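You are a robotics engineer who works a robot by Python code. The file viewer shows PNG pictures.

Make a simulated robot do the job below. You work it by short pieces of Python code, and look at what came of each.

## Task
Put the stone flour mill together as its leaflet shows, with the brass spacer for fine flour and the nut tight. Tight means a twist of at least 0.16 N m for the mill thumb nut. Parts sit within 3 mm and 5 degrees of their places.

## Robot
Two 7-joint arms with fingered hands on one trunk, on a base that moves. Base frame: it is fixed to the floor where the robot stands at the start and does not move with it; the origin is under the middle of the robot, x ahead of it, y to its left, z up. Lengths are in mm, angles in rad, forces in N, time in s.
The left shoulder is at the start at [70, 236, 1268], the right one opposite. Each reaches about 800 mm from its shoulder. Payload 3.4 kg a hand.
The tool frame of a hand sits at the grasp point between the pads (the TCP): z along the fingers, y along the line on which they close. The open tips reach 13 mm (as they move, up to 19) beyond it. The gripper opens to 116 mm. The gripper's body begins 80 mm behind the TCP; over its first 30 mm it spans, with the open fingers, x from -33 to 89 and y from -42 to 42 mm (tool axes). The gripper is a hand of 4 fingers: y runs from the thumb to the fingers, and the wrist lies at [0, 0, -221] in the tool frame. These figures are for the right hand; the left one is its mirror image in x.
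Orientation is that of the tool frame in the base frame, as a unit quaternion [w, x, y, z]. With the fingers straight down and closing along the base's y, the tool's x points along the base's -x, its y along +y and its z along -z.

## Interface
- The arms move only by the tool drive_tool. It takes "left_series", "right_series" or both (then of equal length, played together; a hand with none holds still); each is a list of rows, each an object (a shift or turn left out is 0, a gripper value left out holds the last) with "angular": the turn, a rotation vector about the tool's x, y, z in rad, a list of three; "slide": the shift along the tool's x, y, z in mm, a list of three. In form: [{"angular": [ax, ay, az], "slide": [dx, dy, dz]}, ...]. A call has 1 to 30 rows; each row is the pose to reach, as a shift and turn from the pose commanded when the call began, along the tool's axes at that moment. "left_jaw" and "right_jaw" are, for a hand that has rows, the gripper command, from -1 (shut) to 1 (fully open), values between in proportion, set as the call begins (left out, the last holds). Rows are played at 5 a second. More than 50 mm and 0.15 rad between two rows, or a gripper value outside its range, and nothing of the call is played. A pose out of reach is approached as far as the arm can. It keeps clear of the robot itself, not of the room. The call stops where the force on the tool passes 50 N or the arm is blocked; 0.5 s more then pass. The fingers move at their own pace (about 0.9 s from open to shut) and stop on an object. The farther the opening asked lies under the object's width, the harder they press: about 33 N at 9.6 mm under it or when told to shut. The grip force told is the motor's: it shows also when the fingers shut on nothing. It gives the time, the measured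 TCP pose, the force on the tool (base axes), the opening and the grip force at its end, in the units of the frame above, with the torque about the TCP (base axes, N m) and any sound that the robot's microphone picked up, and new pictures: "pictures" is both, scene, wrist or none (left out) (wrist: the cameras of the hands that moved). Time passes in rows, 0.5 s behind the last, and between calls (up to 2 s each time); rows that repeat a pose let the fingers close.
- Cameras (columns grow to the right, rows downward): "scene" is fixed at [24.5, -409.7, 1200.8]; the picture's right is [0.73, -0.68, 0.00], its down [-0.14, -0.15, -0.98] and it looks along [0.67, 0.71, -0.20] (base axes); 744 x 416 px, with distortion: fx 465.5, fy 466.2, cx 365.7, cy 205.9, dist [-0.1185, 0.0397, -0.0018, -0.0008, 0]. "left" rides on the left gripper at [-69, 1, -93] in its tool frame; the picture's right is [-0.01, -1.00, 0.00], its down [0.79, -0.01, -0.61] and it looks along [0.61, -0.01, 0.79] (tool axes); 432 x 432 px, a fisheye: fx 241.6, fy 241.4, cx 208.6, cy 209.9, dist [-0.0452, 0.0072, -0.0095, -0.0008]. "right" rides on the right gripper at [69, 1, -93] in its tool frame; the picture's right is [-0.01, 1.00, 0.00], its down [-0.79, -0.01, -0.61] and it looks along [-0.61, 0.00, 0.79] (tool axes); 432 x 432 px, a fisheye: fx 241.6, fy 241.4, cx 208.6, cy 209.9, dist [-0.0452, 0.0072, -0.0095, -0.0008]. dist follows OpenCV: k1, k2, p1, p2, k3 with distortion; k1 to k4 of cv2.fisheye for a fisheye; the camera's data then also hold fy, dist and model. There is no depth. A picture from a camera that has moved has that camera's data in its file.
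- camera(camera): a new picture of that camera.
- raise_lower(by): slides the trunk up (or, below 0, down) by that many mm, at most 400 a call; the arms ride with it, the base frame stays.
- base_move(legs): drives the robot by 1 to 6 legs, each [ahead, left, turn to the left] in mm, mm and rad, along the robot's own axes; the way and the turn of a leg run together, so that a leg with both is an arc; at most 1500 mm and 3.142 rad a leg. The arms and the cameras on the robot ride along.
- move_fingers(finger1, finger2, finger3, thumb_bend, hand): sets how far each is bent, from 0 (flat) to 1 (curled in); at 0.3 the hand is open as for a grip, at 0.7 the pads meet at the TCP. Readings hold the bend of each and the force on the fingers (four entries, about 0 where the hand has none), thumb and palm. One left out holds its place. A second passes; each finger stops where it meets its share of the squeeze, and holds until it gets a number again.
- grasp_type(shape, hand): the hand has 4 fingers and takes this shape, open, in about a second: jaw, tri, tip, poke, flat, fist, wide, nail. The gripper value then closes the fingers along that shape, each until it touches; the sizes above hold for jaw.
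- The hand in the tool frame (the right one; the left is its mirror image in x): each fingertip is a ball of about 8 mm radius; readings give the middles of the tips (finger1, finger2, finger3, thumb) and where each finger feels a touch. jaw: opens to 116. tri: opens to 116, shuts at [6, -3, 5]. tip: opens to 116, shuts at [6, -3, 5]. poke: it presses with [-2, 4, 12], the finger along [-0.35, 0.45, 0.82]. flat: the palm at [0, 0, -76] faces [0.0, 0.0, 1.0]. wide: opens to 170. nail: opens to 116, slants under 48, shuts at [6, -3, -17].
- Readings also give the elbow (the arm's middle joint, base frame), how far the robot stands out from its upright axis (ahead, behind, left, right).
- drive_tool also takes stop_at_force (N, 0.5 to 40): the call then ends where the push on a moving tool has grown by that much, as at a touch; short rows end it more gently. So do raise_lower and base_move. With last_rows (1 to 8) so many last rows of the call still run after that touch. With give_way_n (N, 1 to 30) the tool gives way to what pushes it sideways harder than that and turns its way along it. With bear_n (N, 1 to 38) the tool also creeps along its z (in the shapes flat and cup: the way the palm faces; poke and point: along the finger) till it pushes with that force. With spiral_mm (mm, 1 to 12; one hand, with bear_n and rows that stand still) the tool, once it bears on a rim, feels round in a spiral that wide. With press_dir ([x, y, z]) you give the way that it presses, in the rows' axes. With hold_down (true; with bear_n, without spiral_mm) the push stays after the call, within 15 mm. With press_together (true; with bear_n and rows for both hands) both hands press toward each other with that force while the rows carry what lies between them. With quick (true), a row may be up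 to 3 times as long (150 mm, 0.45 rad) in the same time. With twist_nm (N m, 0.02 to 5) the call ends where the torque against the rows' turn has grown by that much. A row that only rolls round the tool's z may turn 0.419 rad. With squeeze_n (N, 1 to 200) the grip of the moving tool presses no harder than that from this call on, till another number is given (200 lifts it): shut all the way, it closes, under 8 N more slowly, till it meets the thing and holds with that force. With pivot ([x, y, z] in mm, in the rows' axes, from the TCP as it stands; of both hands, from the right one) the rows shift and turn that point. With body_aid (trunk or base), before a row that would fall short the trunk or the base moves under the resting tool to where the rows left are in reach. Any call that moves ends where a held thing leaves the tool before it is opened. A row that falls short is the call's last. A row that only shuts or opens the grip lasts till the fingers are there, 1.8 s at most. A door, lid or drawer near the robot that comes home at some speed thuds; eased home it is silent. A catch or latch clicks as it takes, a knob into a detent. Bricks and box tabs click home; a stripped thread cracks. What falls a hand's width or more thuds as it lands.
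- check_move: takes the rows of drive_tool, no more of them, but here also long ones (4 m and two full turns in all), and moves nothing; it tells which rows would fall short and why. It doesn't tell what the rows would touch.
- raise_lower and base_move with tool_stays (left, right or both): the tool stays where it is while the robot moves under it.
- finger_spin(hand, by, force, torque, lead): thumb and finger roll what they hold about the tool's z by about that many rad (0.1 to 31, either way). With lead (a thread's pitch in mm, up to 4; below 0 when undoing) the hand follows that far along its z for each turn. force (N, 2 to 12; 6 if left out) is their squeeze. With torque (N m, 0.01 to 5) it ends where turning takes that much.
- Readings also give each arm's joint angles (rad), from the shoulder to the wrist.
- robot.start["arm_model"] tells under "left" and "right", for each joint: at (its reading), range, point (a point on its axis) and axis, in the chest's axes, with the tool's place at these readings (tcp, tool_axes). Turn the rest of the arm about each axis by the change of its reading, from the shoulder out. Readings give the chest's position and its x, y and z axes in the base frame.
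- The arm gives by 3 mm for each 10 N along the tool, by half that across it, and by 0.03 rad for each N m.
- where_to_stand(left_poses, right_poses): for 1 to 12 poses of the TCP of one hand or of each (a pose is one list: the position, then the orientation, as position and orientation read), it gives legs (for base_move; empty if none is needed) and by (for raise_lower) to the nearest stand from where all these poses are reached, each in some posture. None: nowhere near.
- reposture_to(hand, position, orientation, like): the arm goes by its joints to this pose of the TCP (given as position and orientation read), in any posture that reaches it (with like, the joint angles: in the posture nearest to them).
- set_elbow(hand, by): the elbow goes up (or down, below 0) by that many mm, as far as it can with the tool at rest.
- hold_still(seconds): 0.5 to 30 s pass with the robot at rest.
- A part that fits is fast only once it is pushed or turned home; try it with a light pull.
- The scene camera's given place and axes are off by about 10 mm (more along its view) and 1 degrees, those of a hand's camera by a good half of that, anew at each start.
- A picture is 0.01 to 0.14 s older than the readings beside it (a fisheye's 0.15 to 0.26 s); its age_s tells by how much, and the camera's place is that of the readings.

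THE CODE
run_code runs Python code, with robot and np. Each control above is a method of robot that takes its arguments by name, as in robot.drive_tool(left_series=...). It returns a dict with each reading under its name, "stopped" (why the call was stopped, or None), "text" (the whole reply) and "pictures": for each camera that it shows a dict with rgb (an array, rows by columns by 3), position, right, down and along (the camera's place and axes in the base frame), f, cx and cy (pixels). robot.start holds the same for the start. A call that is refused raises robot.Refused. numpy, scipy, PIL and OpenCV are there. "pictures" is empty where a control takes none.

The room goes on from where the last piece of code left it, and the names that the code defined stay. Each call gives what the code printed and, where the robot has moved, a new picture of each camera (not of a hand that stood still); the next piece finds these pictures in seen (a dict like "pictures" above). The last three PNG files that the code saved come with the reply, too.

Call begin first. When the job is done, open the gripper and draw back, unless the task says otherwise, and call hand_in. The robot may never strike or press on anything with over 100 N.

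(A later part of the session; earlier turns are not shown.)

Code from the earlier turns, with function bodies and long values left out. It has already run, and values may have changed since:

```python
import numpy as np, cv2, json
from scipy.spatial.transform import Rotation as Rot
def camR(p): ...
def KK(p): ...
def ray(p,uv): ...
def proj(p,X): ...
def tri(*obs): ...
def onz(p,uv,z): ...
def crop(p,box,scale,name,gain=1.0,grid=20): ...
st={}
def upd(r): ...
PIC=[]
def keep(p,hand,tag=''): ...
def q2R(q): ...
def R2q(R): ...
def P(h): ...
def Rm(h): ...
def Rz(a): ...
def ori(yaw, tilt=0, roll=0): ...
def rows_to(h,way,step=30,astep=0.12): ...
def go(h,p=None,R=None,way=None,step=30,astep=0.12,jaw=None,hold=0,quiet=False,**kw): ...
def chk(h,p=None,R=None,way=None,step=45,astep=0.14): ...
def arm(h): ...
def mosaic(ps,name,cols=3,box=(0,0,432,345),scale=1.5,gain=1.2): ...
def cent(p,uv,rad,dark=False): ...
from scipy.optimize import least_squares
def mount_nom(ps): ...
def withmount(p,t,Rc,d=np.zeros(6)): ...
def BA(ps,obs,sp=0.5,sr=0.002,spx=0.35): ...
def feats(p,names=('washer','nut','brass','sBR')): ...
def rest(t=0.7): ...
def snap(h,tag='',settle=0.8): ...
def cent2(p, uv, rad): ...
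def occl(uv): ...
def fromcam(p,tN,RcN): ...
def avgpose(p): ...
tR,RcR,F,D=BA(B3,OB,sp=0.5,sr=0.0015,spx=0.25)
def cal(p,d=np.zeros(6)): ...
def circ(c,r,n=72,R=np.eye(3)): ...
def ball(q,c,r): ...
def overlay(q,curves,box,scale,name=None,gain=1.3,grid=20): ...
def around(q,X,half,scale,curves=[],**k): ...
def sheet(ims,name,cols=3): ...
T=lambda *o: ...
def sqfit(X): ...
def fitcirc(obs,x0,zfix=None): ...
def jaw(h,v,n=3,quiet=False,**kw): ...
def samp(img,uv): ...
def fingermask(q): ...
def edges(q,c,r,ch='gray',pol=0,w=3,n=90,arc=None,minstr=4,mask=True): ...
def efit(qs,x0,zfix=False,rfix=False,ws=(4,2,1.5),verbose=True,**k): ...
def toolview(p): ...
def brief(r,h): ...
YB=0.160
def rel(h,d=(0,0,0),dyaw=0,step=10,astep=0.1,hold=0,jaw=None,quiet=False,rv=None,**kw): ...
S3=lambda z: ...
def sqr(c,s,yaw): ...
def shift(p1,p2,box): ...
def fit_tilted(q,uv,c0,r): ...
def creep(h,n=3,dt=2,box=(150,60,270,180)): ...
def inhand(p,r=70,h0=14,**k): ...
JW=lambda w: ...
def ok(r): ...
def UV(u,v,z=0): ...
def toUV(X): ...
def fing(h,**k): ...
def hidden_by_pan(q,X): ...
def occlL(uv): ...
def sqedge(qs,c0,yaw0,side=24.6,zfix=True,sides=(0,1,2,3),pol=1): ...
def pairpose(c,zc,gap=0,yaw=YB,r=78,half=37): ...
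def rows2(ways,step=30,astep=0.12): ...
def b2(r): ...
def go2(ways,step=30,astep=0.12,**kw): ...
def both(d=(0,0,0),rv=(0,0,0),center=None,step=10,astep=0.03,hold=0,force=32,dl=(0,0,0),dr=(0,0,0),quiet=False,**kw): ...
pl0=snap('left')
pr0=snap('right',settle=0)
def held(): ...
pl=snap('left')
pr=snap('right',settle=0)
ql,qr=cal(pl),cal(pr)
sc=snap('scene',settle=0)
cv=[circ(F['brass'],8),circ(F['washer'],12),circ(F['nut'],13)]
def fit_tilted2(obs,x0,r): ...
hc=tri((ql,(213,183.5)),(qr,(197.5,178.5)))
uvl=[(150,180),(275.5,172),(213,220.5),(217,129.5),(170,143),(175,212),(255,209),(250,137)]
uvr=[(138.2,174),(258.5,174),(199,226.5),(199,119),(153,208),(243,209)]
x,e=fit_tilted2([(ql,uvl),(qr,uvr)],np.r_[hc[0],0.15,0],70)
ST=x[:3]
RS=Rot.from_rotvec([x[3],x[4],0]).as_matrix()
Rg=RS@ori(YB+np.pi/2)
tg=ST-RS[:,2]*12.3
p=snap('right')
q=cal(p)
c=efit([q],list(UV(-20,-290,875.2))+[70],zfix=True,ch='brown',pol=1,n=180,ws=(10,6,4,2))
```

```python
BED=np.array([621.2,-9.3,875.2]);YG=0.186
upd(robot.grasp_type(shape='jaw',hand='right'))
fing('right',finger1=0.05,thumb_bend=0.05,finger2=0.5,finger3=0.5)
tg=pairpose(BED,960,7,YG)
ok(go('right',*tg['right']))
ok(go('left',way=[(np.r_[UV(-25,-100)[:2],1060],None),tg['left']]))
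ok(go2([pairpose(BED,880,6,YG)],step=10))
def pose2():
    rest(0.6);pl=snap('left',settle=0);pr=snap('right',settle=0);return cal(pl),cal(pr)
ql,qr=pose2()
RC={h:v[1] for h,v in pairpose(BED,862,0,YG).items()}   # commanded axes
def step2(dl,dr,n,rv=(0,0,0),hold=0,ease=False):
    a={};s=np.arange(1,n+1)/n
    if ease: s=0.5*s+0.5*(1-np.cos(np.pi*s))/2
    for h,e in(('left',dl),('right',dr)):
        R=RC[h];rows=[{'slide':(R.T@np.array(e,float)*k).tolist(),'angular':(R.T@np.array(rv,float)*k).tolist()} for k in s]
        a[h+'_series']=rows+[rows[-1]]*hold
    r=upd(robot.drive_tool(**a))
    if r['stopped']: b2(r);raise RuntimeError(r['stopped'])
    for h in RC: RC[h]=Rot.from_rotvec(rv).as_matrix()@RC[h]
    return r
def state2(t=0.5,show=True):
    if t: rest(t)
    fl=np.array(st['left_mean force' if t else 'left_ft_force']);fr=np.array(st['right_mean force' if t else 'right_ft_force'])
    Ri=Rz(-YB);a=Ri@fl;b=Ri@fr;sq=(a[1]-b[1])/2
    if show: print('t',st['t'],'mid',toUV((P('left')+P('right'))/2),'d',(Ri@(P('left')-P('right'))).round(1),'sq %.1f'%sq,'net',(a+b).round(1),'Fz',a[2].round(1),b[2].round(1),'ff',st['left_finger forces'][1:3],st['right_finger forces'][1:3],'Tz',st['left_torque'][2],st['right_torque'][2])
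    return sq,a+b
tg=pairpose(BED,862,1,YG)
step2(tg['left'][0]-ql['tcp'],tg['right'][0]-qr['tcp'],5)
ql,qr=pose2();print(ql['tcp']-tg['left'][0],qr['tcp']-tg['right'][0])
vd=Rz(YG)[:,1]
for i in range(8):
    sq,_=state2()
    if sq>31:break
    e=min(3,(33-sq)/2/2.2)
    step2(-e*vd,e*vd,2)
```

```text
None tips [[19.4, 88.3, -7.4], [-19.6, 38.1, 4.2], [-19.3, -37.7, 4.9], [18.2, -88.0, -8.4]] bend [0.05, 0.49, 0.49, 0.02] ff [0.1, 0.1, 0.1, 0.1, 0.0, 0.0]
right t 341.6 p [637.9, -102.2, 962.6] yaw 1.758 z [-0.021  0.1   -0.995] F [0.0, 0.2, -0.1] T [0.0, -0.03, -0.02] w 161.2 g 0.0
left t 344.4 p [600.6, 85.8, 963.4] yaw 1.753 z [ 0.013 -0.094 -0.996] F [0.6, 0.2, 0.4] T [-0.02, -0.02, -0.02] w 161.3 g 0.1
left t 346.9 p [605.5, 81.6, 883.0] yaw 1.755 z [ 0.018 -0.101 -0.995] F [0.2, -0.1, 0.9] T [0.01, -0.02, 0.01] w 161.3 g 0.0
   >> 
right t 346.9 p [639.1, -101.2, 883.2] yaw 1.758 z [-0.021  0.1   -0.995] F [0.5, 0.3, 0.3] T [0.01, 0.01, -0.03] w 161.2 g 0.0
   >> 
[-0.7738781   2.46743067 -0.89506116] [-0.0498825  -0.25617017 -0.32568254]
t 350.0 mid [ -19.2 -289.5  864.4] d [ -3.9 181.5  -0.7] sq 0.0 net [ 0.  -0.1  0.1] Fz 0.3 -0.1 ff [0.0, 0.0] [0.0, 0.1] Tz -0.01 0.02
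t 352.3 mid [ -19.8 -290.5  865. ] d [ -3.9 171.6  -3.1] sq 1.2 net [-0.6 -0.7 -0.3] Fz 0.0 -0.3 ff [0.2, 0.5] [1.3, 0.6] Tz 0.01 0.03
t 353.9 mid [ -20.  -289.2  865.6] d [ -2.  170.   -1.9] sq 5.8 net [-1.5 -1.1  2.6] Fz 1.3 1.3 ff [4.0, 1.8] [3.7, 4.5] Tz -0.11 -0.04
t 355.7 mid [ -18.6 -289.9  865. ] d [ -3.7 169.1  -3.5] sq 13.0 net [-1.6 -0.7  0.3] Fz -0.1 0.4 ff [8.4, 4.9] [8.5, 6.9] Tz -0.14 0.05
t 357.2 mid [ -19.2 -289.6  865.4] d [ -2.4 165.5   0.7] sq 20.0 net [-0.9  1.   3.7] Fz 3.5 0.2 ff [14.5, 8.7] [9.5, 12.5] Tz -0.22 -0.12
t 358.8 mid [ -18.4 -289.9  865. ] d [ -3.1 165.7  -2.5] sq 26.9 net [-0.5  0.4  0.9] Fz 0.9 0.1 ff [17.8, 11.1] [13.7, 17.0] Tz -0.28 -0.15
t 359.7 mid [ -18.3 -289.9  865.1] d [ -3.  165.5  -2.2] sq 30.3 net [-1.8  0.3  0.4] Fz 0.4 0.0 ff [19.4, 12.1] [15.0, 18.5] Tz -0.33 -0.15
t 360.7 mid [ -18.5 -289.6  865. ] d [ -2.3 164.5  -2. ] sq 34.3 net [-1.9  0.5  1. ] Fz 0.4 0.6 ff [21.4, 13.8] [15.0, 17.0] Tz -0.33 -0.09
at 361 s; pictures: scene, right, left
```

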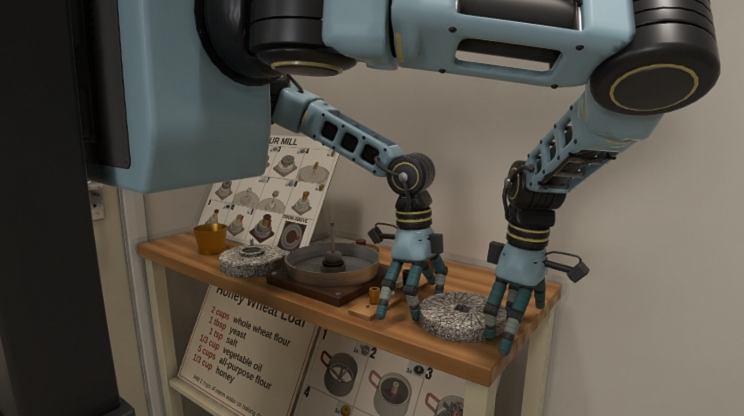

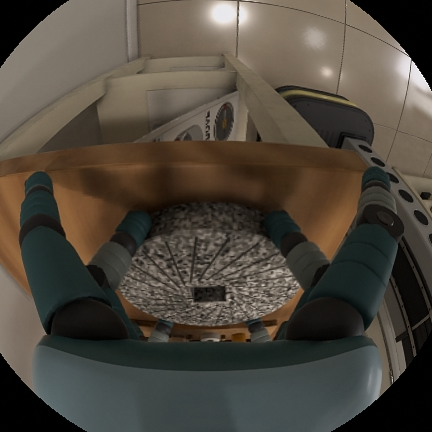

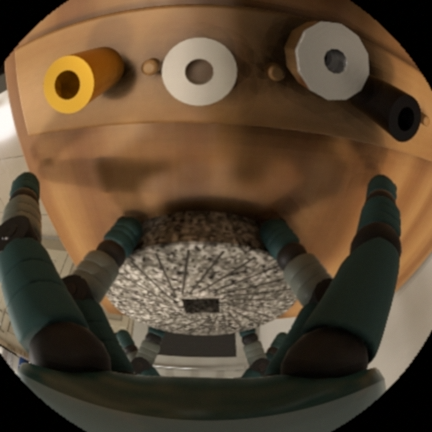

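```python
box=(170,250,250,326)
def slip():
    pl=snap('left',settle=0);pr=snap('right',settle=0);print('      slip px',shift(pl0,pl,box),shift(pr0,pr,box),'tips',[t[1] for t in st['left_fingertips'][1:3]],[t[1] for t in st['right_fingertips'][1:3]])
Z=np.array([0,0,1.]);vd=Rz(YB)[:,1];ud=Rz(YB)[:,0]
step2(9*Z,9*Z,5);state2(0.8)
pl0=snap('left',settle=0);pr0=snap('right',settle=0)
for d,n in((-40,16),(40,16),(-40,8),(40,8)):
    step2(d*vd,d*vd,n,ease=True);state2(0);state2(0.8);slip()
```

```text
t 363.0 mid [ -18.6 -289.9  871.9] d [ -1.9 163.2  -2.4] sq 31.7 net [  0.3  -0.1 -10.1] Fz -5.4 -4.7 ff [20.0, 12.9] [16.4, 19.4] Tz -0.28 -0.19
t 366.0 mid [ -18.2 -322.7  872. ] d [ -2.3 165.   -3.5] sq 27.0 net [-0.2  0.4 -8.9] Fz -4.4 -4.5 ff [17.0, 11.0] [14.0, 16.6] Tz -0.25 -0.13
t 366.8 mid [ -18.3 -322.8  872.1] d [ -2.4 165.   -3.8] sq 26.2 net [ 0.7 -0.4 -9.9] Fz -5.0 -5.0 ff [17.0, 10.9] [14.1, 16.4] Tz -0.24 -0.13
      slip px [-0.2  -0.37] [-0.47 -0.17] tips [38.9, -40.5] [38.9, -39.7]
t 370.4 mid [ -18.9 -281.9  870.5] d [ -3.6 163.6  -2.2] sq 23.4 net [ 0.1 -0.  -8.8] Fz -5.0 -3.8 ff [16.1, 10.5] [13.6, 15.2] Tz -0.25 -0.07
t 371.2 mid [ -19.1 -281.7  870.4] d [ -3.7 163.5  -2.1] sq 24.5 net [-0.1  0.  -9.3] Fz -4.9 -4.4 ff [15.5, 10.9] [13.8, 14.8] Tz -0.2 -0.08
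      slip px [ 0.46 -0.48] [-0.51 -0.28] tips [38.9, -40.5] [38.9, -39.7]
t 373.3 mid [ -18.6 -322.6  871.4] d [ -2.3 163.6  -3.6] sq 24.9 net [ -0.4  -0.6 -10.1] Fz -6.2 -3.9 ff [16.3, 10.5] [13.1, 15.9] Tz -0.24 -0.19
t 374.1 mid [ -18.6 -322.7  871.4] d [ -2.3 163.6  -3.6] sq 24.4 net [ 0.2  0.4 -8.9] Fz -5.0 -3.9 ff [16.3, 10.6] [13.3, 15.8] Tz -0.23 -0.13
      slip px [ 0.27 -0.57] [-0.73 -0.71] tips [38.9, -40.5] [38.2, -39.7]
t 376.0 mid [ -18.1 -281.6  872. ] d [ -2.6 164.   -3.4] sq 24.3 net [ 0.4 -0.1 -9. ] Fz -4.8 -4.2 ff [15.1, 11.4] [14.5, 14.5] Tz -0.18 -0.06
t 376.8 mid [ -18.2 -281.5  872. ] d [ -2.6 163.9  -3.3] sq 24.3 net [ 0.2 -0.2 -9.3] Fz -5.3 -4.0 ff [15.3, 11.2] [14.3, 14.7] Tz -0.16 -0.07
      slip px [ 0.63 -0.92] [-0.52 -0.79] tips [38.9, -40.5] [38.2, -39.7]
at 377 s; pictures: scene, right, left
```

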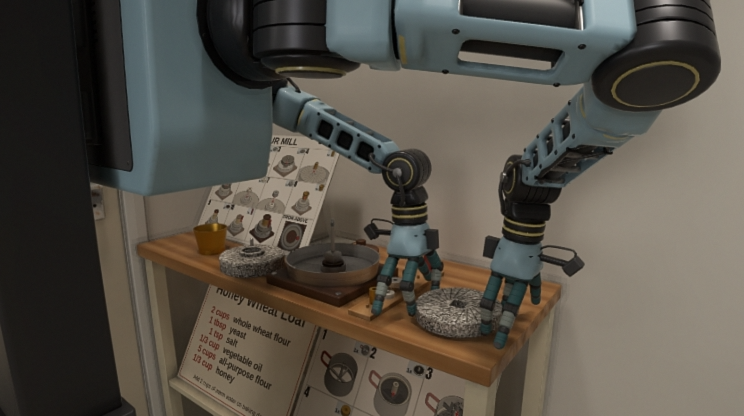

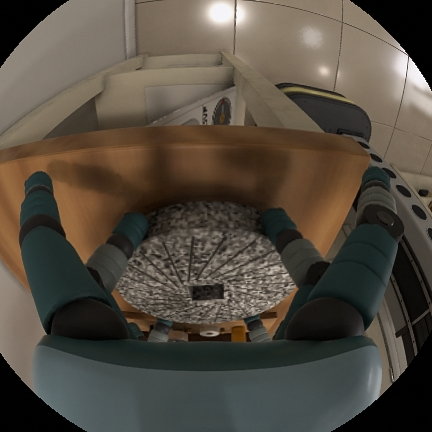

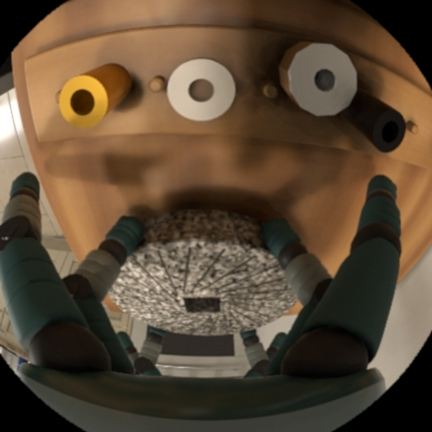

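```python
SQ=33
def carry(d,seg=25,speed=2.5,rv=(0,0,0),chk_slip=True,wmin=6.5):
    d=np.array(d,float);k=max(1,int(np.ceil(np.linalg.norm(d)/seg)));rv=np.array(rv,float)
    for i in range(k):
        sq,net=state2(0,show=False)
        ax=P('left')-P('right');half=ax/2;ax=ax*[1,1,0];ax/=np.linalg.norm(ax)
        e=np.clip((SQ-sq)/2/2.5,-0.7,1.3)
        dz=np.clip(-(P('left')[2]-P('right')[2]-DZ0)*0.15,-0.4,0.4)*Z
        t=np.cross(rv/k,half)
        step2(d/k-e*ax+dz+t,d/k+e*ax-dz-t,max(2,int(np.ceil(np.linalg.norm(d)/k/speed))),rv=rv/k,ease=True)
        sq,net=state2(0)
        if not(17<sq<44) or net[2]>-wmin: raise RuntimeError('check the hold')
    if chk_slip: rest(0.6);slip()
DZ0=-1.5
carry(-40*vd);carry(35*vd)
```

```text
t 379.0 mid [ -18.4 -301.8  871.5] d [ -0.8 163.6  -3. ] sq 28.9 net [-0.4 -0.1 -9.5] Fz -5.1 -4.4 ff [18.5, 12.4] [15.4, 17.6] Tz -0.24 -0.16
t 381.1 mid [ -18.9 -321.8  871.6] d [ -2.6 165.   -1.7] sq 29.8 net [-1.3 -0.2 -9.1] Fz -4.2 -4.9 ff [19.1, 12.8] [16.1, 18.1] Tz -0.27 -0.17
      slip px [ 0.56 -1.64] [-0.65 -0.46] tips [38.9, -40.5] [38.2, -39.7]
t 383.5 mid [ -18.2 -305.4  871.4] d [ -1.8 163.5  -2.4] sq 33.4 net [-0.1 -0.2 -9.3] Fz -5.0 -4.3 ff [21.0, 13.9] [17.3, 20.0] Tz -0.29 -0.19
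t 385.5 mid [ -18.  -287.2  871.4] d [ -1.8 163.7  -0.9] sq 31.6 net [-0.1  0.1 -8.2] Fz -4.9 -3.3 ff [19.5, 13.4] [16.7, 18.8] Tz -0.25 -0.11
      slip px [ 0.6  -1.87] [-0.7  -0.61] tips [38.9, -40.5] [38.2, -41.2]
at 386 s; pictures: scene, right, left
```

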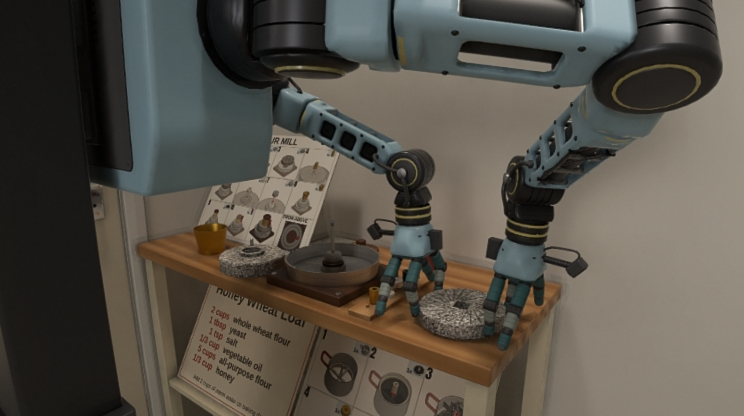

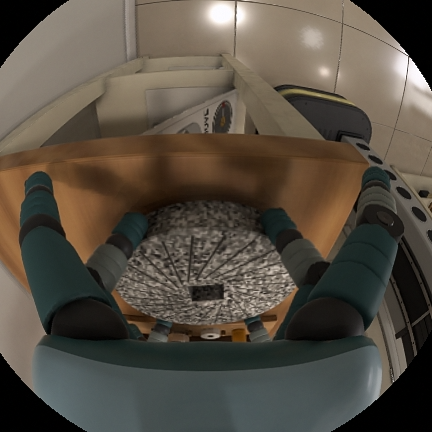

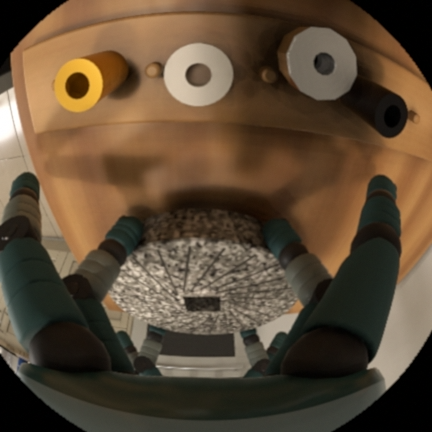

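```python
carry(62*Z+6*ud,seg=32,speed=3.5)
carry(95*vd,seg=25,speed=3.2,rv=(0,0,-0.012))
carry(100*vd,seg=25,speed=3.2,rv=(0,0,-0.012))
arm('left');arm('right')
```

```text
t 388.2 mid [ -15.6 -286.3  902.4] d [ -0.3 163.9  -3.3] sq 34.6 net [ 0.2  1.4 -8.6] Fz -4.9 -3.7 ff [20.1, 17.2] [19.0, 19.0] Tz -0.15 -0.05
t 390.4 mid [ -12.4 -286.1  933.8] d [ -1.1 162.7  -2.9] sq 34.2 net [-0.2 -1.  -8.3] Fz -5.1 -3.2 ff [19.1, 18.0] [19.5, 17.6] Tz -0.08 0.04
      slip px [-2.53 -3.31] [ 0.22 -1.13] tips [40.6, -38.5] [39.8, -41.2]
t 393.0 mid [ -12.3 -263.2  933.7] d [ -2.7 164.4  -0.2] sq 32.4 net [-0.6 -0.1 -8.9] Fz -4.3 -4.6 ff [19.4, 16.7] [18.6, 17.3] Tz -0.23 0.02
t 395.0 mid [ -12.  -239.9  933. ] d [ -0.6 164.1  -2.6] sq 32.6 net [ 1.   0.4 -9.6] Fz -5.4 -4.2 ff [18.1, 18.1] [18.3, 17.8] Tz -0.05 -0.01
t 397.1 mid [ -12.  -214.4  934.3] d [ -0.7 163.7  -0.4] sq 32.8 net [ -0.3   0.8 -10.2] Fz -5.1 -5.1 ff [18.7, 17.6] [18.9, 17.7] Tz -0.12 0.06
t 399.1 mid [ -13.8 -191.2  933.8] d [  0.7 163.5  -1. ] sq 32.2 net [ 0.9  0.9 -8.2] Fz -4.5 -3.7 ff [19.8, 17.4] [19.5, 17.6] Tz -0.16 0.07
      slip px [-2.33 -3.79] [ 0.43 -1.19] tips [40.6, -38.5] [39.7, -41.2]
t 401.4 mid [ -12.3 -171.6  933.5] d [  0.  162.7  -0.4] sq 32.6 net [ 0.2  0.4 -9.8] Fz -4.5 -5.3 ff [18.2, 18.1] [18.5, 17.7] Tz -0.08 0.02
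t 403.2 mid [ -13.4 -151.3  933.5] d [ -0.5 163.6  -2.4] sq 33.1 net [-0.2  0.2 -9. ] Fz -4.4 -4.6 ff [18.4, 18.5] [19.0, 18.0] Tz -0.04 0.02
t 405.1 mid [ -14.1 -131.2  933.4] d [ -1.  164.3  -0.9] sq 33.2 net [ 1.  -0.7 -9.1] Fz -5.1 -4.0 ff [18.0, 19.0] [19.7, 17.2] Tz 0.04 0.09
t 406.9 mid [ -12.4 -110.9  934.5] d [ -0.1 165.   -0.6] sq 31.7 net [-0.2 -0.4 -9.3] Fz -5.1 -4.2 ff [17.7, 17.9] [19.6, 16.0] Tz -0.08 0.16
t 408.7 mid [-12.9 -91.8 934.1] d [  2.  164.1  -0.2] sq 34.5 net [ 0.5  0.  -9.7] Fz -4.8 -4.9 ff [19.2, 19.3] [20.0, 18.4] Tz -0.05 0.04
      slip px [-1.9  -4.07] [ 1.09 -1.47] tips [40.6, -39.0] [39.7, -41.2]
left [1.621, 0.48, -2.016, 1.81, -1.62, 1.073, 1.354] elbow [444.9, 530.9, 1281.0] chest [176.9, 152.3, 1280.0] out [527.0, 263.0, 408.0, 450.0]
right [1.525, 0.651, -1.906, 1.854, -1.677, 1.161, 1.203] elbow [524.5, -182.9, 1261.1] chest [176.9, 152.3, 1280.0] out [527.0, 263.0, 408.0, 450.0]
at 409 s; pictures: scene, right, left
```

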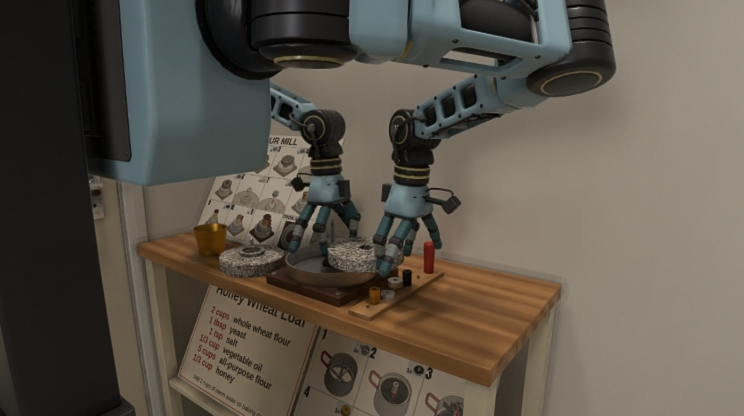

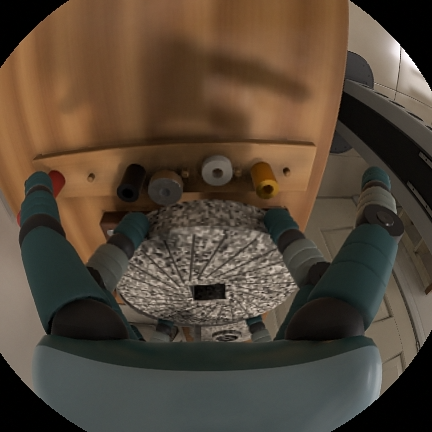

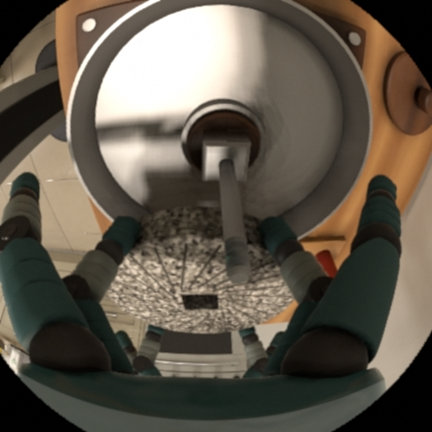

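```python
carry(72*Z,seg=36,speed=4,chk_slip=False)
m=toUV((P('left')+P('right'))/2)
carry(-m[0]*ud-m[1]*vd,seg=24,speed=3.2)
ql,qr=cal(PIC[-2]),cal(PIC[-1]);mid=(ql['tcp']+qr['tcp'])/2;print(toUV(mid))
def darkcent(q,X,w=24,h=14):
    uv=proj(q,X);g=cv2.GaussianBlur(q['rgb'].astype(np.float32).mean(2),(0,0),1.2)
    u0,v0=uv.round().astype(int);a=g[v0-h:v0+h,u0-w:u0+w];m_=(a<(np.percentile(a,10)+np.percentile(a,75))/2).astype(np.uint8)
    m_=cv2.morphologyEx(m_,cv2.MORPH_OPEN,np.ones((5,5),np.uint8))
    n,lab,s_,ce=cv2.connectedComponentsWithStats(m_);k=1+s_[1:,4].argmax();return ce[k]+[u0-w,v0-h]
a=darkcent(ql,mid+[0,0,8]);b=darkcent(qr,mid+[0,0,8]);hc=tri((ql,a),(qr,b));print(a,b,hc,toUV(hc[0]))
top=hc[0]
sheet([overlay(q,[circ(top,70),sqr(top,24.4,YB),circ(top-[0,0,25],70)],(100,190,310,345),4.5,gain=1.5) for q in(ql,qr)],'a.png',2)
```

```text
t 411.4 mid [-13.4 -90.4 969. ] d [ -0.1 163.2  -3.7] sq 35.3 net [-0.6 -0.  -8.9] Fz -4.7 -4.2 ff [18.9, 19.9] [20.4, 18.3] Tz 0.0 0.1
t 413.6 mid [ -12.9  -90.6 1005.2] d [ -0.8 164.5  -1.3] sq 32.8 net [ 0.7  0.3 -9. ] Fz -5.4 -3.6 ff [17.4, 19.6] [19.8, 17.0] Tz 0.03 0.06
t 415.5 mid [ -10.   -68.  1006.4] d [ -0.9 162.2  -3.1] sq 34.8 net [-0.2  0.6 -8.4] Fz -4.7 -3.7 ff [18.6, 19.9] [20.2, 18.3] Tz 0.02 0.06
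t 417.7 mid [  -6.4  -45.8 1005.4] d [ -0.6 162.3   0.2] sq 31.4 net [ 0.3 -0.2 -8.3] Fz -3.9 -4.4 ff [16.5, 18.7] [18.7, 16.6] Tz 0.05 0.11
t 419.7 mid [  -2.7  -23.1 1005. ] d [ -0.4 163.6  -2.3] sq 31.1 net [ 0.9 -0.6 -9.5] Fz -5.1 -4.4 ff [17.3, 18.4] [18.2, 17.4] Tz 0.03 0.01
t 421.6 mid [   0.2    1.4 1005.4] d [ -1.  164.1  -0.3] sq 33.5 net [  0.6   0.  -10.2] Fz -6.0 -4.2 ff [17.6, 19.7] [20.2, 17.1] Tz 0.08 0.17
      slip px [-1.11 -4.94] [ 1.88 -1.79] tips [40.6, -39.0] [41.6, -40.1]
[  -0.3    1.1 1006.3]
[200.92105263 300.67206478] [209.37575758 291.25050505] (array([ 593.4,  281.4, 1013.8]), [0.6, 0.6]) [  -0.2    0.6 1013.8]
at 422 s; pictures: scene, right, left, a.png
```

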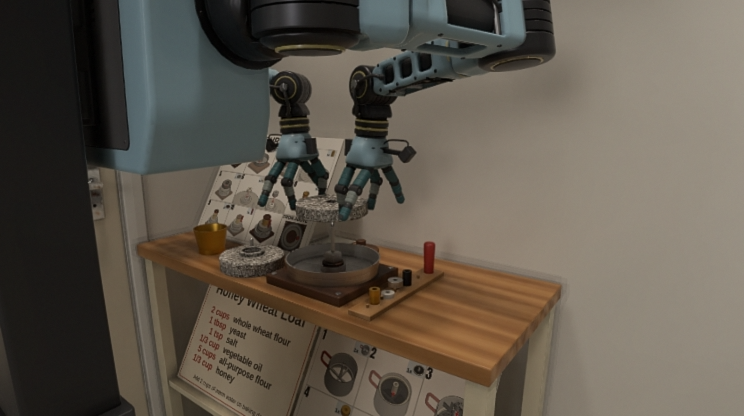

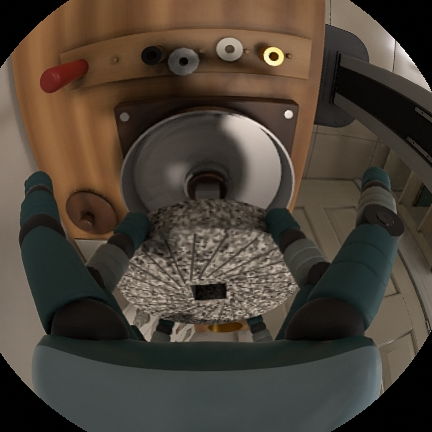

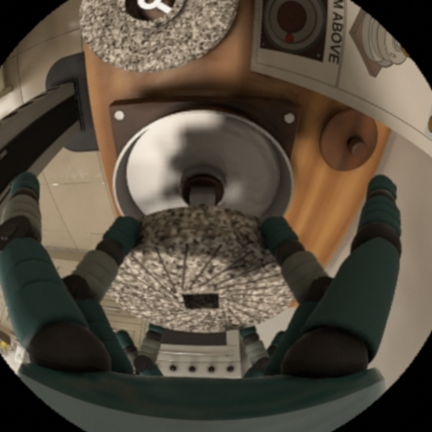

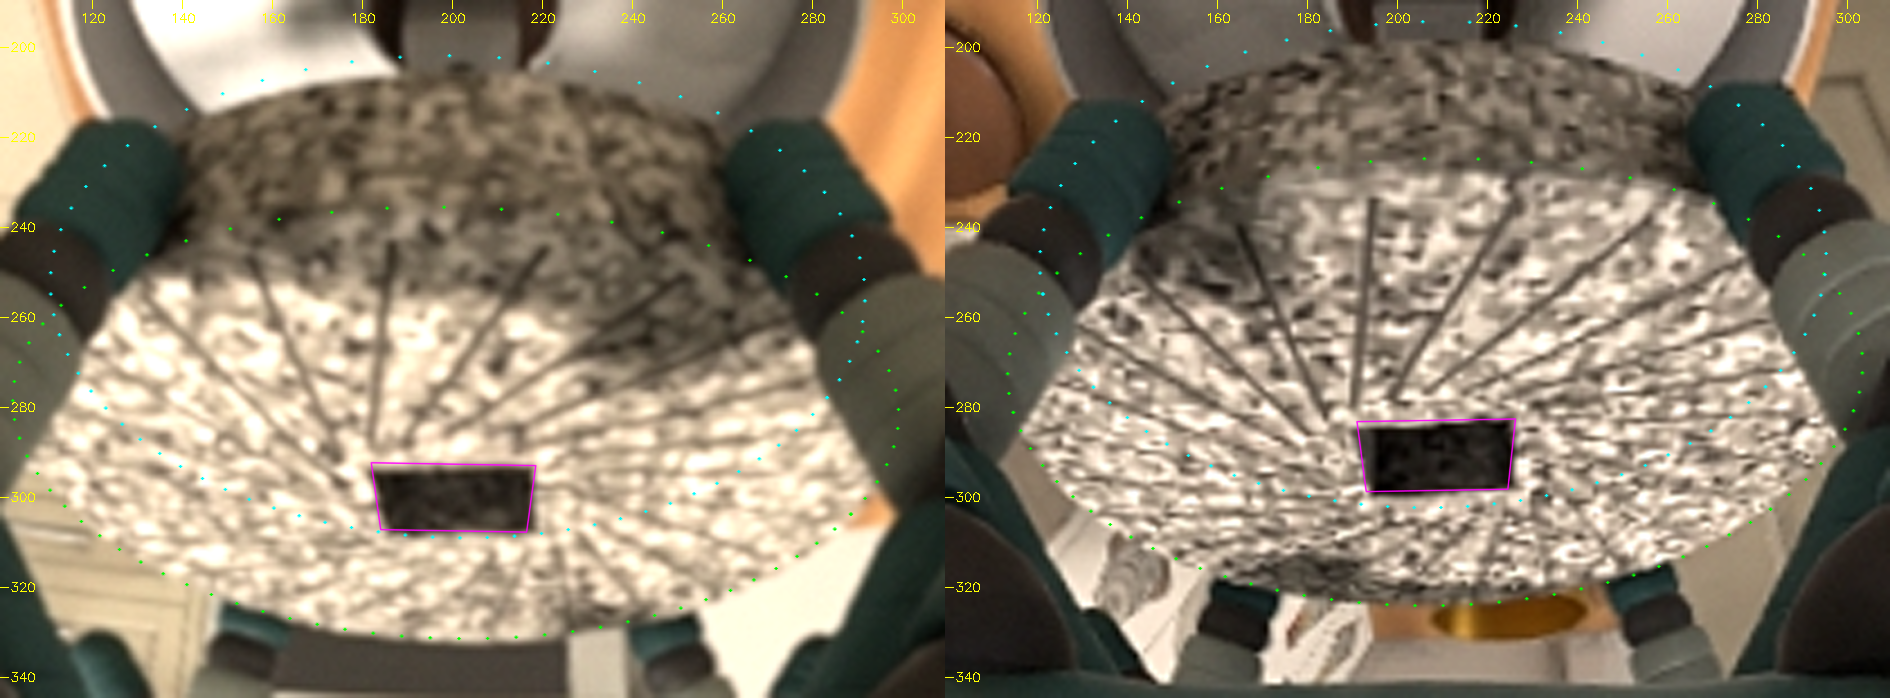

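```python
carry(-72*Z-0.5*vd,seg=24,speed=4)
def holecheck(dz=7.5):
    ql,qr=cal(PIC[-2]),cal(PIC[-1]);mid=(ql['tcp']+qr['tcp'])/2
    top=mid+[0,0,dz];print('mid',toUV(mid))
    sheet([overlay(q,[sqr(top,24.4,YB),np.array([S3(top[2]),S3(978.6)]),circ(S3(top[2]),4),circ(S3(978.6),3.3)],(165,270,245,345),11,gain=1.6,grid=10) for q in(ql,qr)],'a.png',2)
    return ql,qr,top
ql,qr,top=holecheck()
```

```text
t 423.6 mid [  1.2   1.3 988.2] d [ -2.3 163.6  -1.9] sq 31.9 net [ 0.1 -0.6 -8.1] Fz -4.7 -3.4 ff [16.8, 19.5] [19.7, 16.7] Tz 0.07 0.19
t 424.9 mid [  0.9   0.4 969.8] d [ -1.8 162.    0.1] sq 32.6 net [-1.7 -1.1 -8.9] Fz -4.5 -4.4 ff [17.7, 18.7] [18.9, 17.4] Tz 0.03 0.05
t 426.4 mid [  0.5  -0.1 951.7] d [ -2.4 163.1  -1.2] sq 32.6 net [ 0.2  0.1 -8.4] Fz -4.5 -3.9 ff [17.4, 18.9] [19.2, 17.1] Tz 0.05 0.09
t 427.9 mid [  1.5  -0.1 934.2] d [ -2.1 163.9  -1.9] sq 31.6 net [ 0.4  0.5 -8.4] Fz -4.4 -4.0 ff [16.3, 19.5] [19.5, 16.3] Tz 0.09 0.19
      slip px [-1.07 -4.66] [ 1.9  -2.44] tips [40.6, -39.0] [41.6, -40.1]
mid [  1.3   0.  933.4]
at 429 s; pictures: scene, right, left, a.png
```

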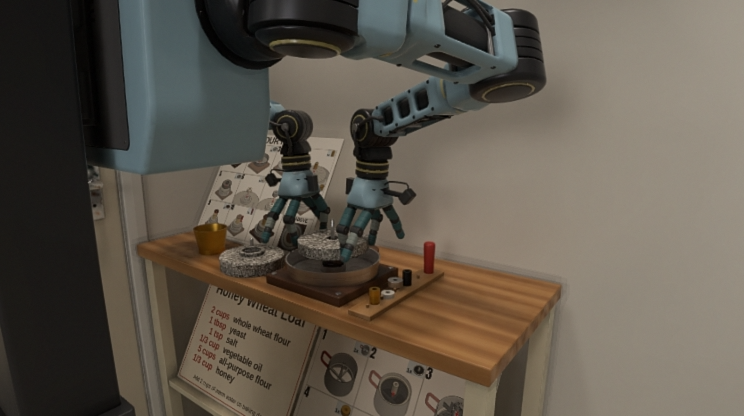

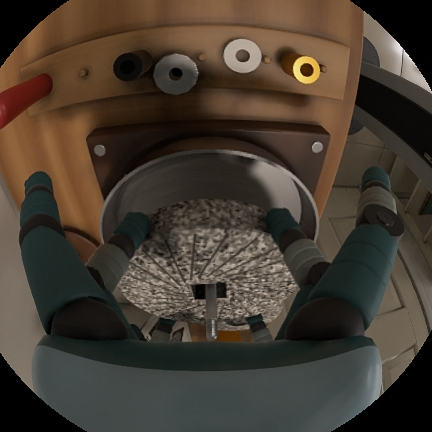

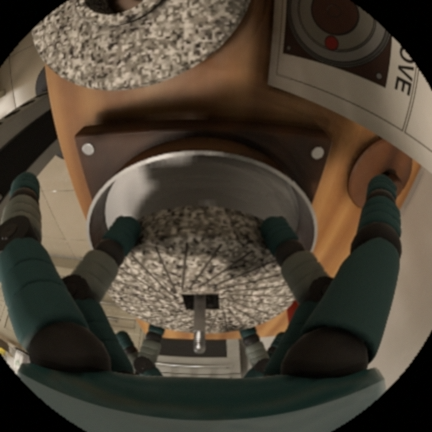

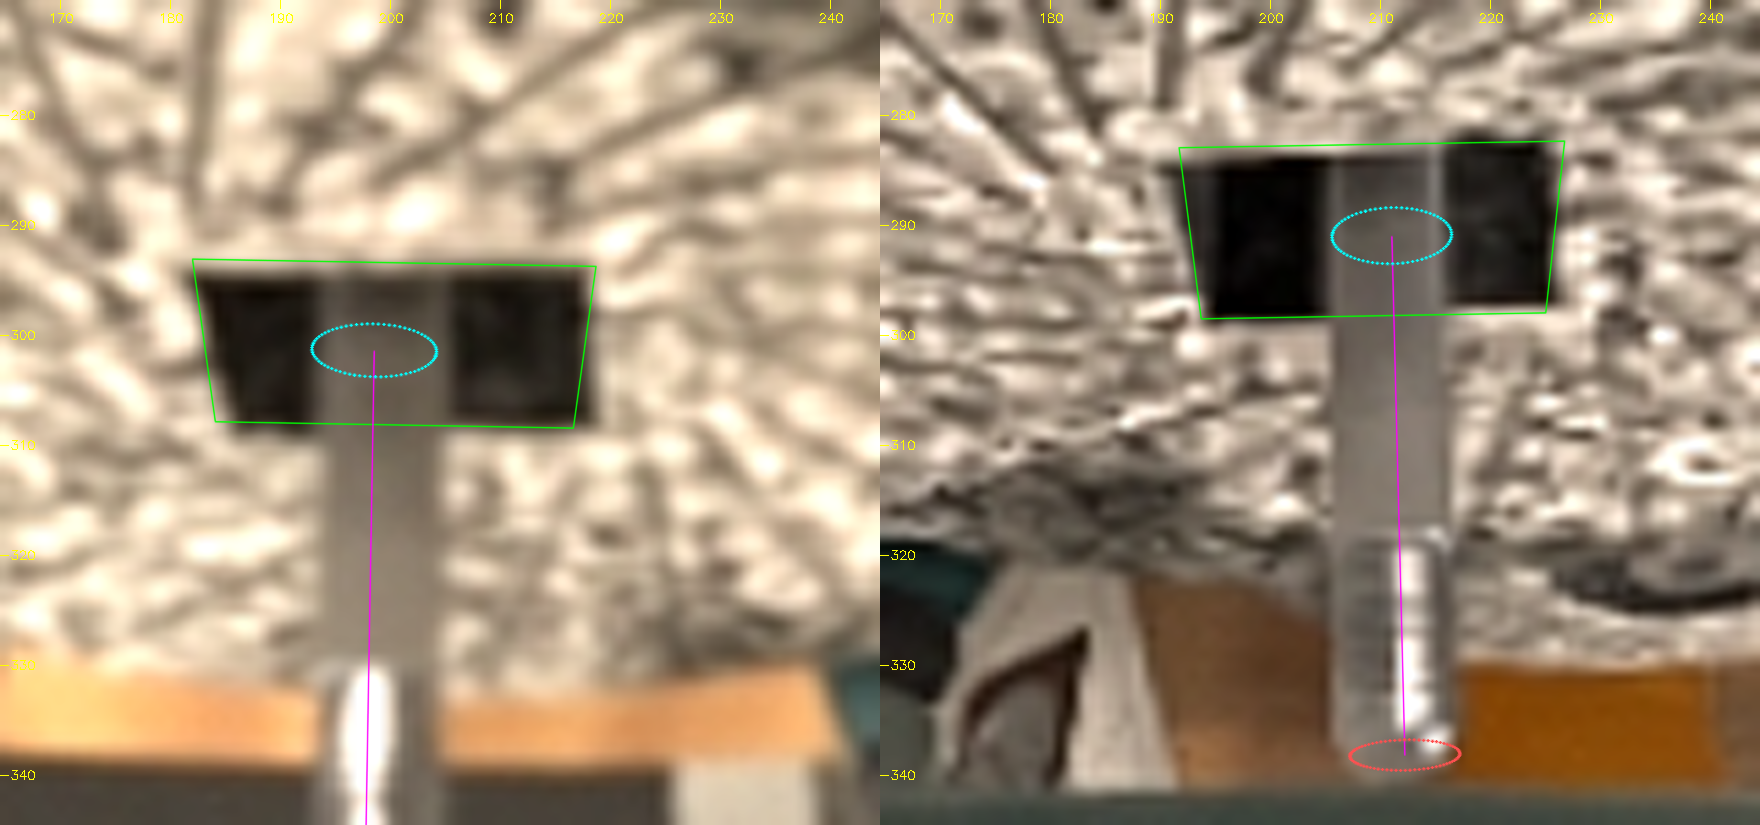

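```python
x=sqedge([ql,qr],top,YB+0.02,zfix=False)
dy=float(np.clip(YB-x[3],-0.03,0.0));print(dy)
def nudge(d,rv=(0,0,0),n=2,t=0.5):
    half=(P('left')-P('right'))/2;tt=np.cross(rv,half);d=np.array(d,float)
    step2(d+tt,d-tt,n,rv=rv);return state2(t)
nudge(-1.0*ud-2*Z,rv=(0,0,dy),n=3)
for i in range(11):
    sq,net=nudge(-3*Z,t=0)
    if net[2]>-2 or np.hypot(net[0],net[1])>8: break
state2(0.6);slip();ql,qr,top=holecheck()
```

```text
square [595.461 280.695 940.995   0.236  24.065] mad 0.15 34
-0.03
t 429.9 mid [ -0.3  -0.1 931.9] d [  3.7 164.3  -0.6] sq 32.0 net [-0.2 -0.  -9. ] Fz -4.9 -4.1 ff [18.3, 17.5] [18.3, 17.6] Tz -0.07 0.01
t 430.6 mid [ -0.9   0.7 928.6] d [  3.2 162.   -2.1] sq 31.2 net [-0.7 -0.1 -8. ] Fz -4.7 -3.3 ff [18.0, 17.1] [17.9, 17.6] Tz -0.08 0.01
t 431.5 mid [ -0.3   1.3 925.9] d [  3.5 163.3  -2.6] sq 31.4 net [ 1.2  2.3 -7.3] Fz -3.1 -4.2 ff [18.7, 18.0] [17.7, 17.2] Tz -0.06 0.01
t 432.4 mid [  0.2   1.6 923.4] d [  3.5 163.1  -2.5] sq 33.7 net [ 0.2  2.8 -6.9] Fz -3.3 -3.6 ff [20.6, 18.5] [17.8, 18.5] Tz -0.07 0.03
t 433.2 mid [ -0.2   1.7 920. ] d [  2.4 163.9  -0.3] sq 33.6 net [ 0.9  1.5 -7.8] Fz -4.2 -3.6 ff [20.2, 18.5] [18.0, 18.6] Tz -0.08 0.0
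t 434.1 mid [ -0.8   0.8 917.2] d [  3.6 162.6  -1.4] sq 33.0 net [ 1.2  2.  -5.6] Fz -2.5 -3.1 ff [20.3, 18.2] [17.7, 18.8] Tz -0.14 -0.03
t 435.0 mid [ -0.7   1.1 913.8] d [  5.5 162.2  -0.4] sq 33.6 net [ 0.5  1.5 -4.8] Fz -2.0 -2.8 ff [20.5, 18.0] [17.5, 19.3] Tz -0.14 -0.06
t 436.0 mid [ -1.7   0.8 912. ] d [  4.  162.1  -1.9] sq 32.8 net [ 1.3  4.7 -7.4] Fz -3.4 -4.0 ff [21.4, 17.5] [16.5, 19.8] Tz -0.17 -0.15
t 436.8 mid [ -0.6   0.9 909.9] d [  3.7 162.   -1.4] sq 32.3 net [2.1 3.1 1.7] Fz 1.7 0.0 ff [19.5, 18.7] [17.1, 18.9] Tz -0.03 -0.07
t 437.4 mid [ -0.6   0.9 909.8] d [  3.7 162.   -1.4] sq 33.0 net [2.  2.7 2.4] Fz 2.0 0.4 ff [19.4, 18.7] [16.9, 18.8] Tz -0.03 -0.07
      slip px [-0.33 -4.94] [ 1.5  -2.06] tips [40.4, -40.4] [41.6, -40.1]
mid [ -0.4   0.5 909.6]
at 437 s; pictures: scene, right, left, a.png
```

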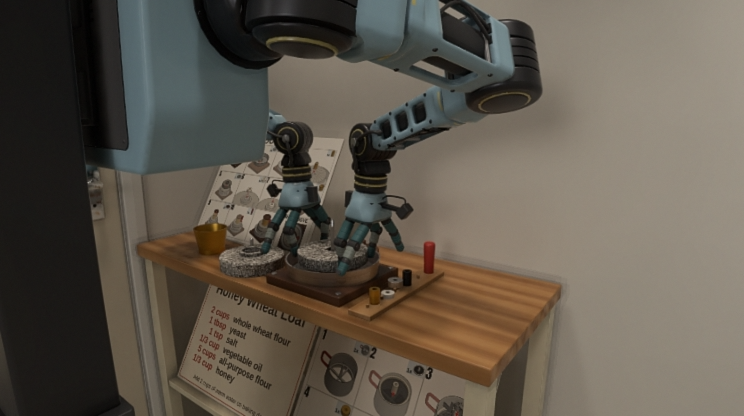

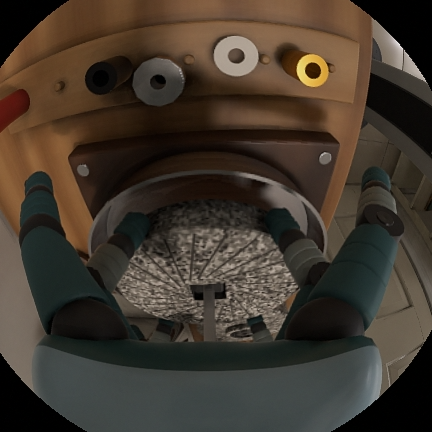

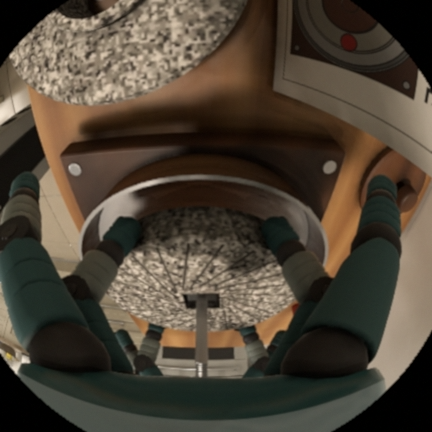

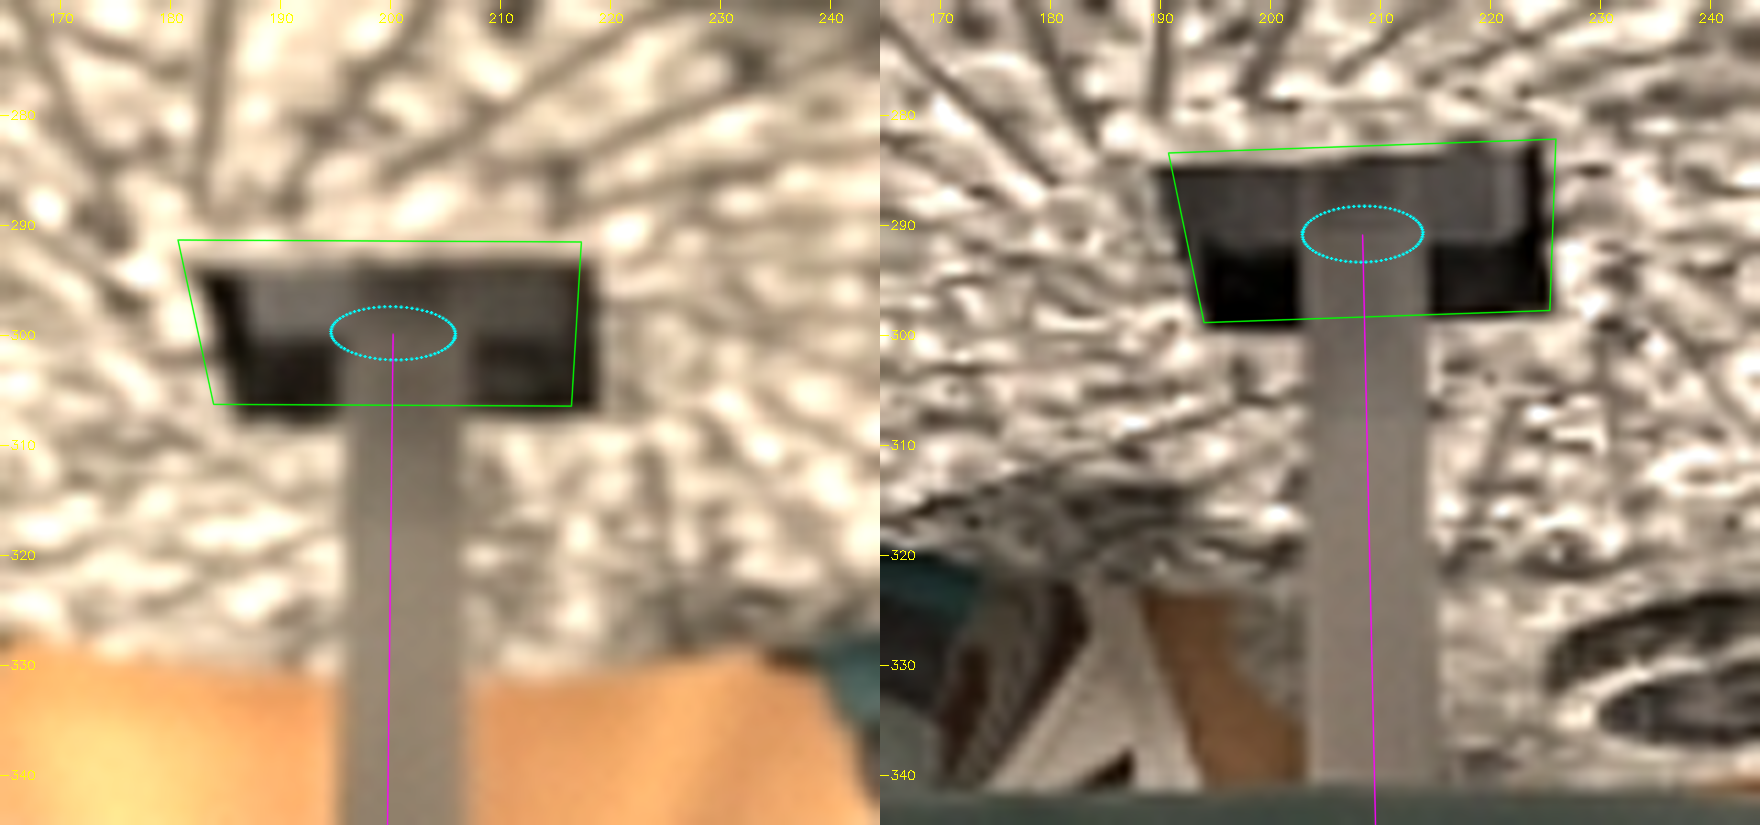

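```python
def release2():
    ax=P('left')-P('right');ax[2]=0;ax/=np.linalg.norm(ax)
    step2(6*ax,-6*ax,3);state2(0)
    for i in range(6):
        step2(2.5*ax,-2.5*ax,2);sq,_=state2(0)
        if sq<1.2 and max(st['left_finger forces']+st['right_finger forces'])<0.8:break
    step2(1*ax+15*Z,-1*ax+15*Z,5);state2(0)
    return ax
ax=release2()
step2(8*ax+100*Z,-8*ax+100*Z,6)
ql,qr=pose2()
c=efit([ql,qr],list(S3(916))+[70],rfix=True,ch='gray',n=120,ws=(3,2,1.5))
sheet([overlay(q,[circ(S3(916),70),sqr(S3(916),24.4,YB),sqr(S3(912.9),20,YB)],(120,120,300,300),5,gain=1.3,grid=20) for q in(ql,qr)],'a.png',2)
```

```text
t 438.3 mid [ -1.    1.  909.2] d [  6.3 164.4  -1.1] sq 17.7 net [ 0.9  3.1 -0.1] Fz 1.5 -1.6 ff [12.1, 12.1] [9.5, 12.2] Tz -0.03 -0.13
t 439.3 mid [ -1.1   0.7 909.6] d [  1.3 165.4  -1.9] sq 11.0 net [1.5 2.8 0.1] Fz 0.2 -0.1 ff [9.8, 7.4] [5.0, 8.4] Tz -0.1 -0.15
t 440.2 mid [ -0.1   0.3 910.8] d [  2.7 168.1  -2.3] sq 7.9 net [ 2.3  2.9 -0.6] Fz 0.0 -0.6 ff [8.2, 5.9] [3.5, 7.3] Tz -0.11 -0.18
t 441.2 mid [ -1.3   0.5 910.9] d [  2.8 174.   -1.8] sq 5.9 net [-0.9  1.8  0.4] Fz -0.1 0.5 ff [5.2, 4.2] [2.1, 3.9] Tz -0.02 -0.1
left t 442.1 p [580.5, 367.0, 908.7] yaw 1.706 z [ 0.021 -0.098 -0.995] F [-0.1, 0.0, 0.2] T [0.0, -0.02, -0.02] w 161.3 g 0.0
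   >> 
right t 442.1 p [603.5, 197.1, 911.9] yaw 1.703 z [-0.017  0.102 -0.995] F [-0.4, -1.3, 0.1] T [-0.03, -0.02, -0.04] w 161.2 g 0.0
   >> 
   >> stopped in row 2 (right hand): the held thing left the tool; the commanded pose is now the measured one
Traceback (most recent call last):
  File "code58", line 10, in <module>
    ax=release2()
  File "code58", line 6, in release2
    step2(2.5*ax,-2.5*ax,2);sq,_=state2(0)
    ~~~~~^^^^^^^^^^^^^^^^^^
  File "code51", line 20, in step2
    if r['stopped']: b2(r);raise RuntimeError(r['stopped'])
                           ^^^^^^^^^^^^^^^^^^^^^^^^^^^^^^^^
RuntimeError: stopped in row 2 (right hand): the held thing left the tool; the commanded pose is now the measured one
at 442 s; pictures: scene, right, left
```

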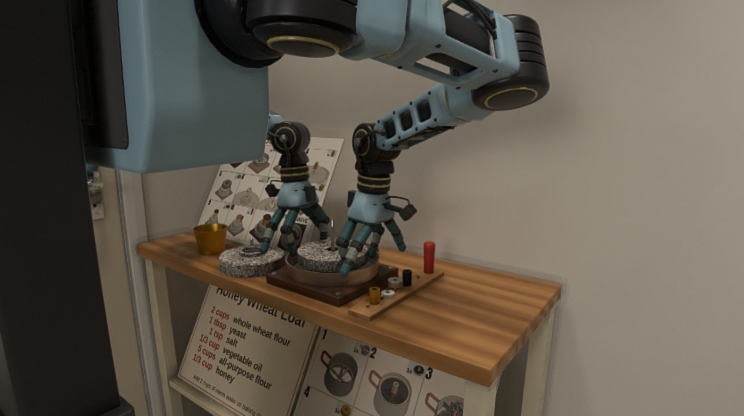

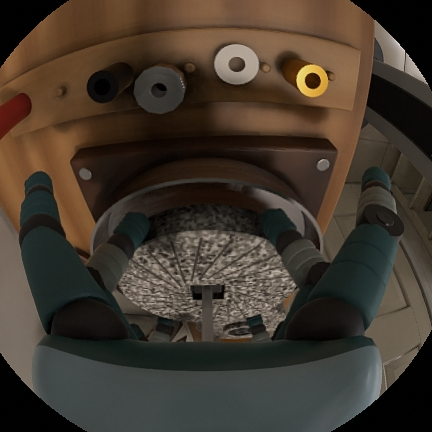

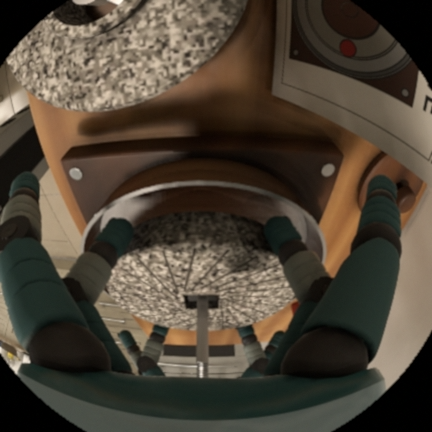

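```python
ax=vd.copy()
step2(2*ax+4*Z,-2*ax+4*Z,2);state2(0)
step2(1*ax+15*Z,-1*ax+15*Z,4);state2(0)
step2(8*ax+100*Z,-8*ax+100*Z,6)
ql,qr=pose2()
sheet([overlay(q,[circ(S3(916),70),sqr(S3(916),24.4,YB),sqr(S3(912.9),20,YB)],(120,120,300,300),5,gain=1.3,grid=20) for q in(ql,qr)],'a.png',2)
```

```text
t 443.8 mid [ -1.5  -0.7 914.8] d [  3.4 177.5  -2.1] sq 0.3 net [0.1 0.9 0.2] Fz 0.1 0.1 ff [0.3, 0.5] [0.0, 0.0] Tz 0.01 0.03
t 445.0 mid [ -0.4  -1.5 929.6] d [  5.8 177.8  -3.7] sq 0.3 net [-0.3 -1.5  1.1] Fz 0.1 1.0 ff [0.0, 0.0] [0.0, 0.0] Tz 0.01 0.02
at 447 s; pictures: scene, right, left, a.png
```

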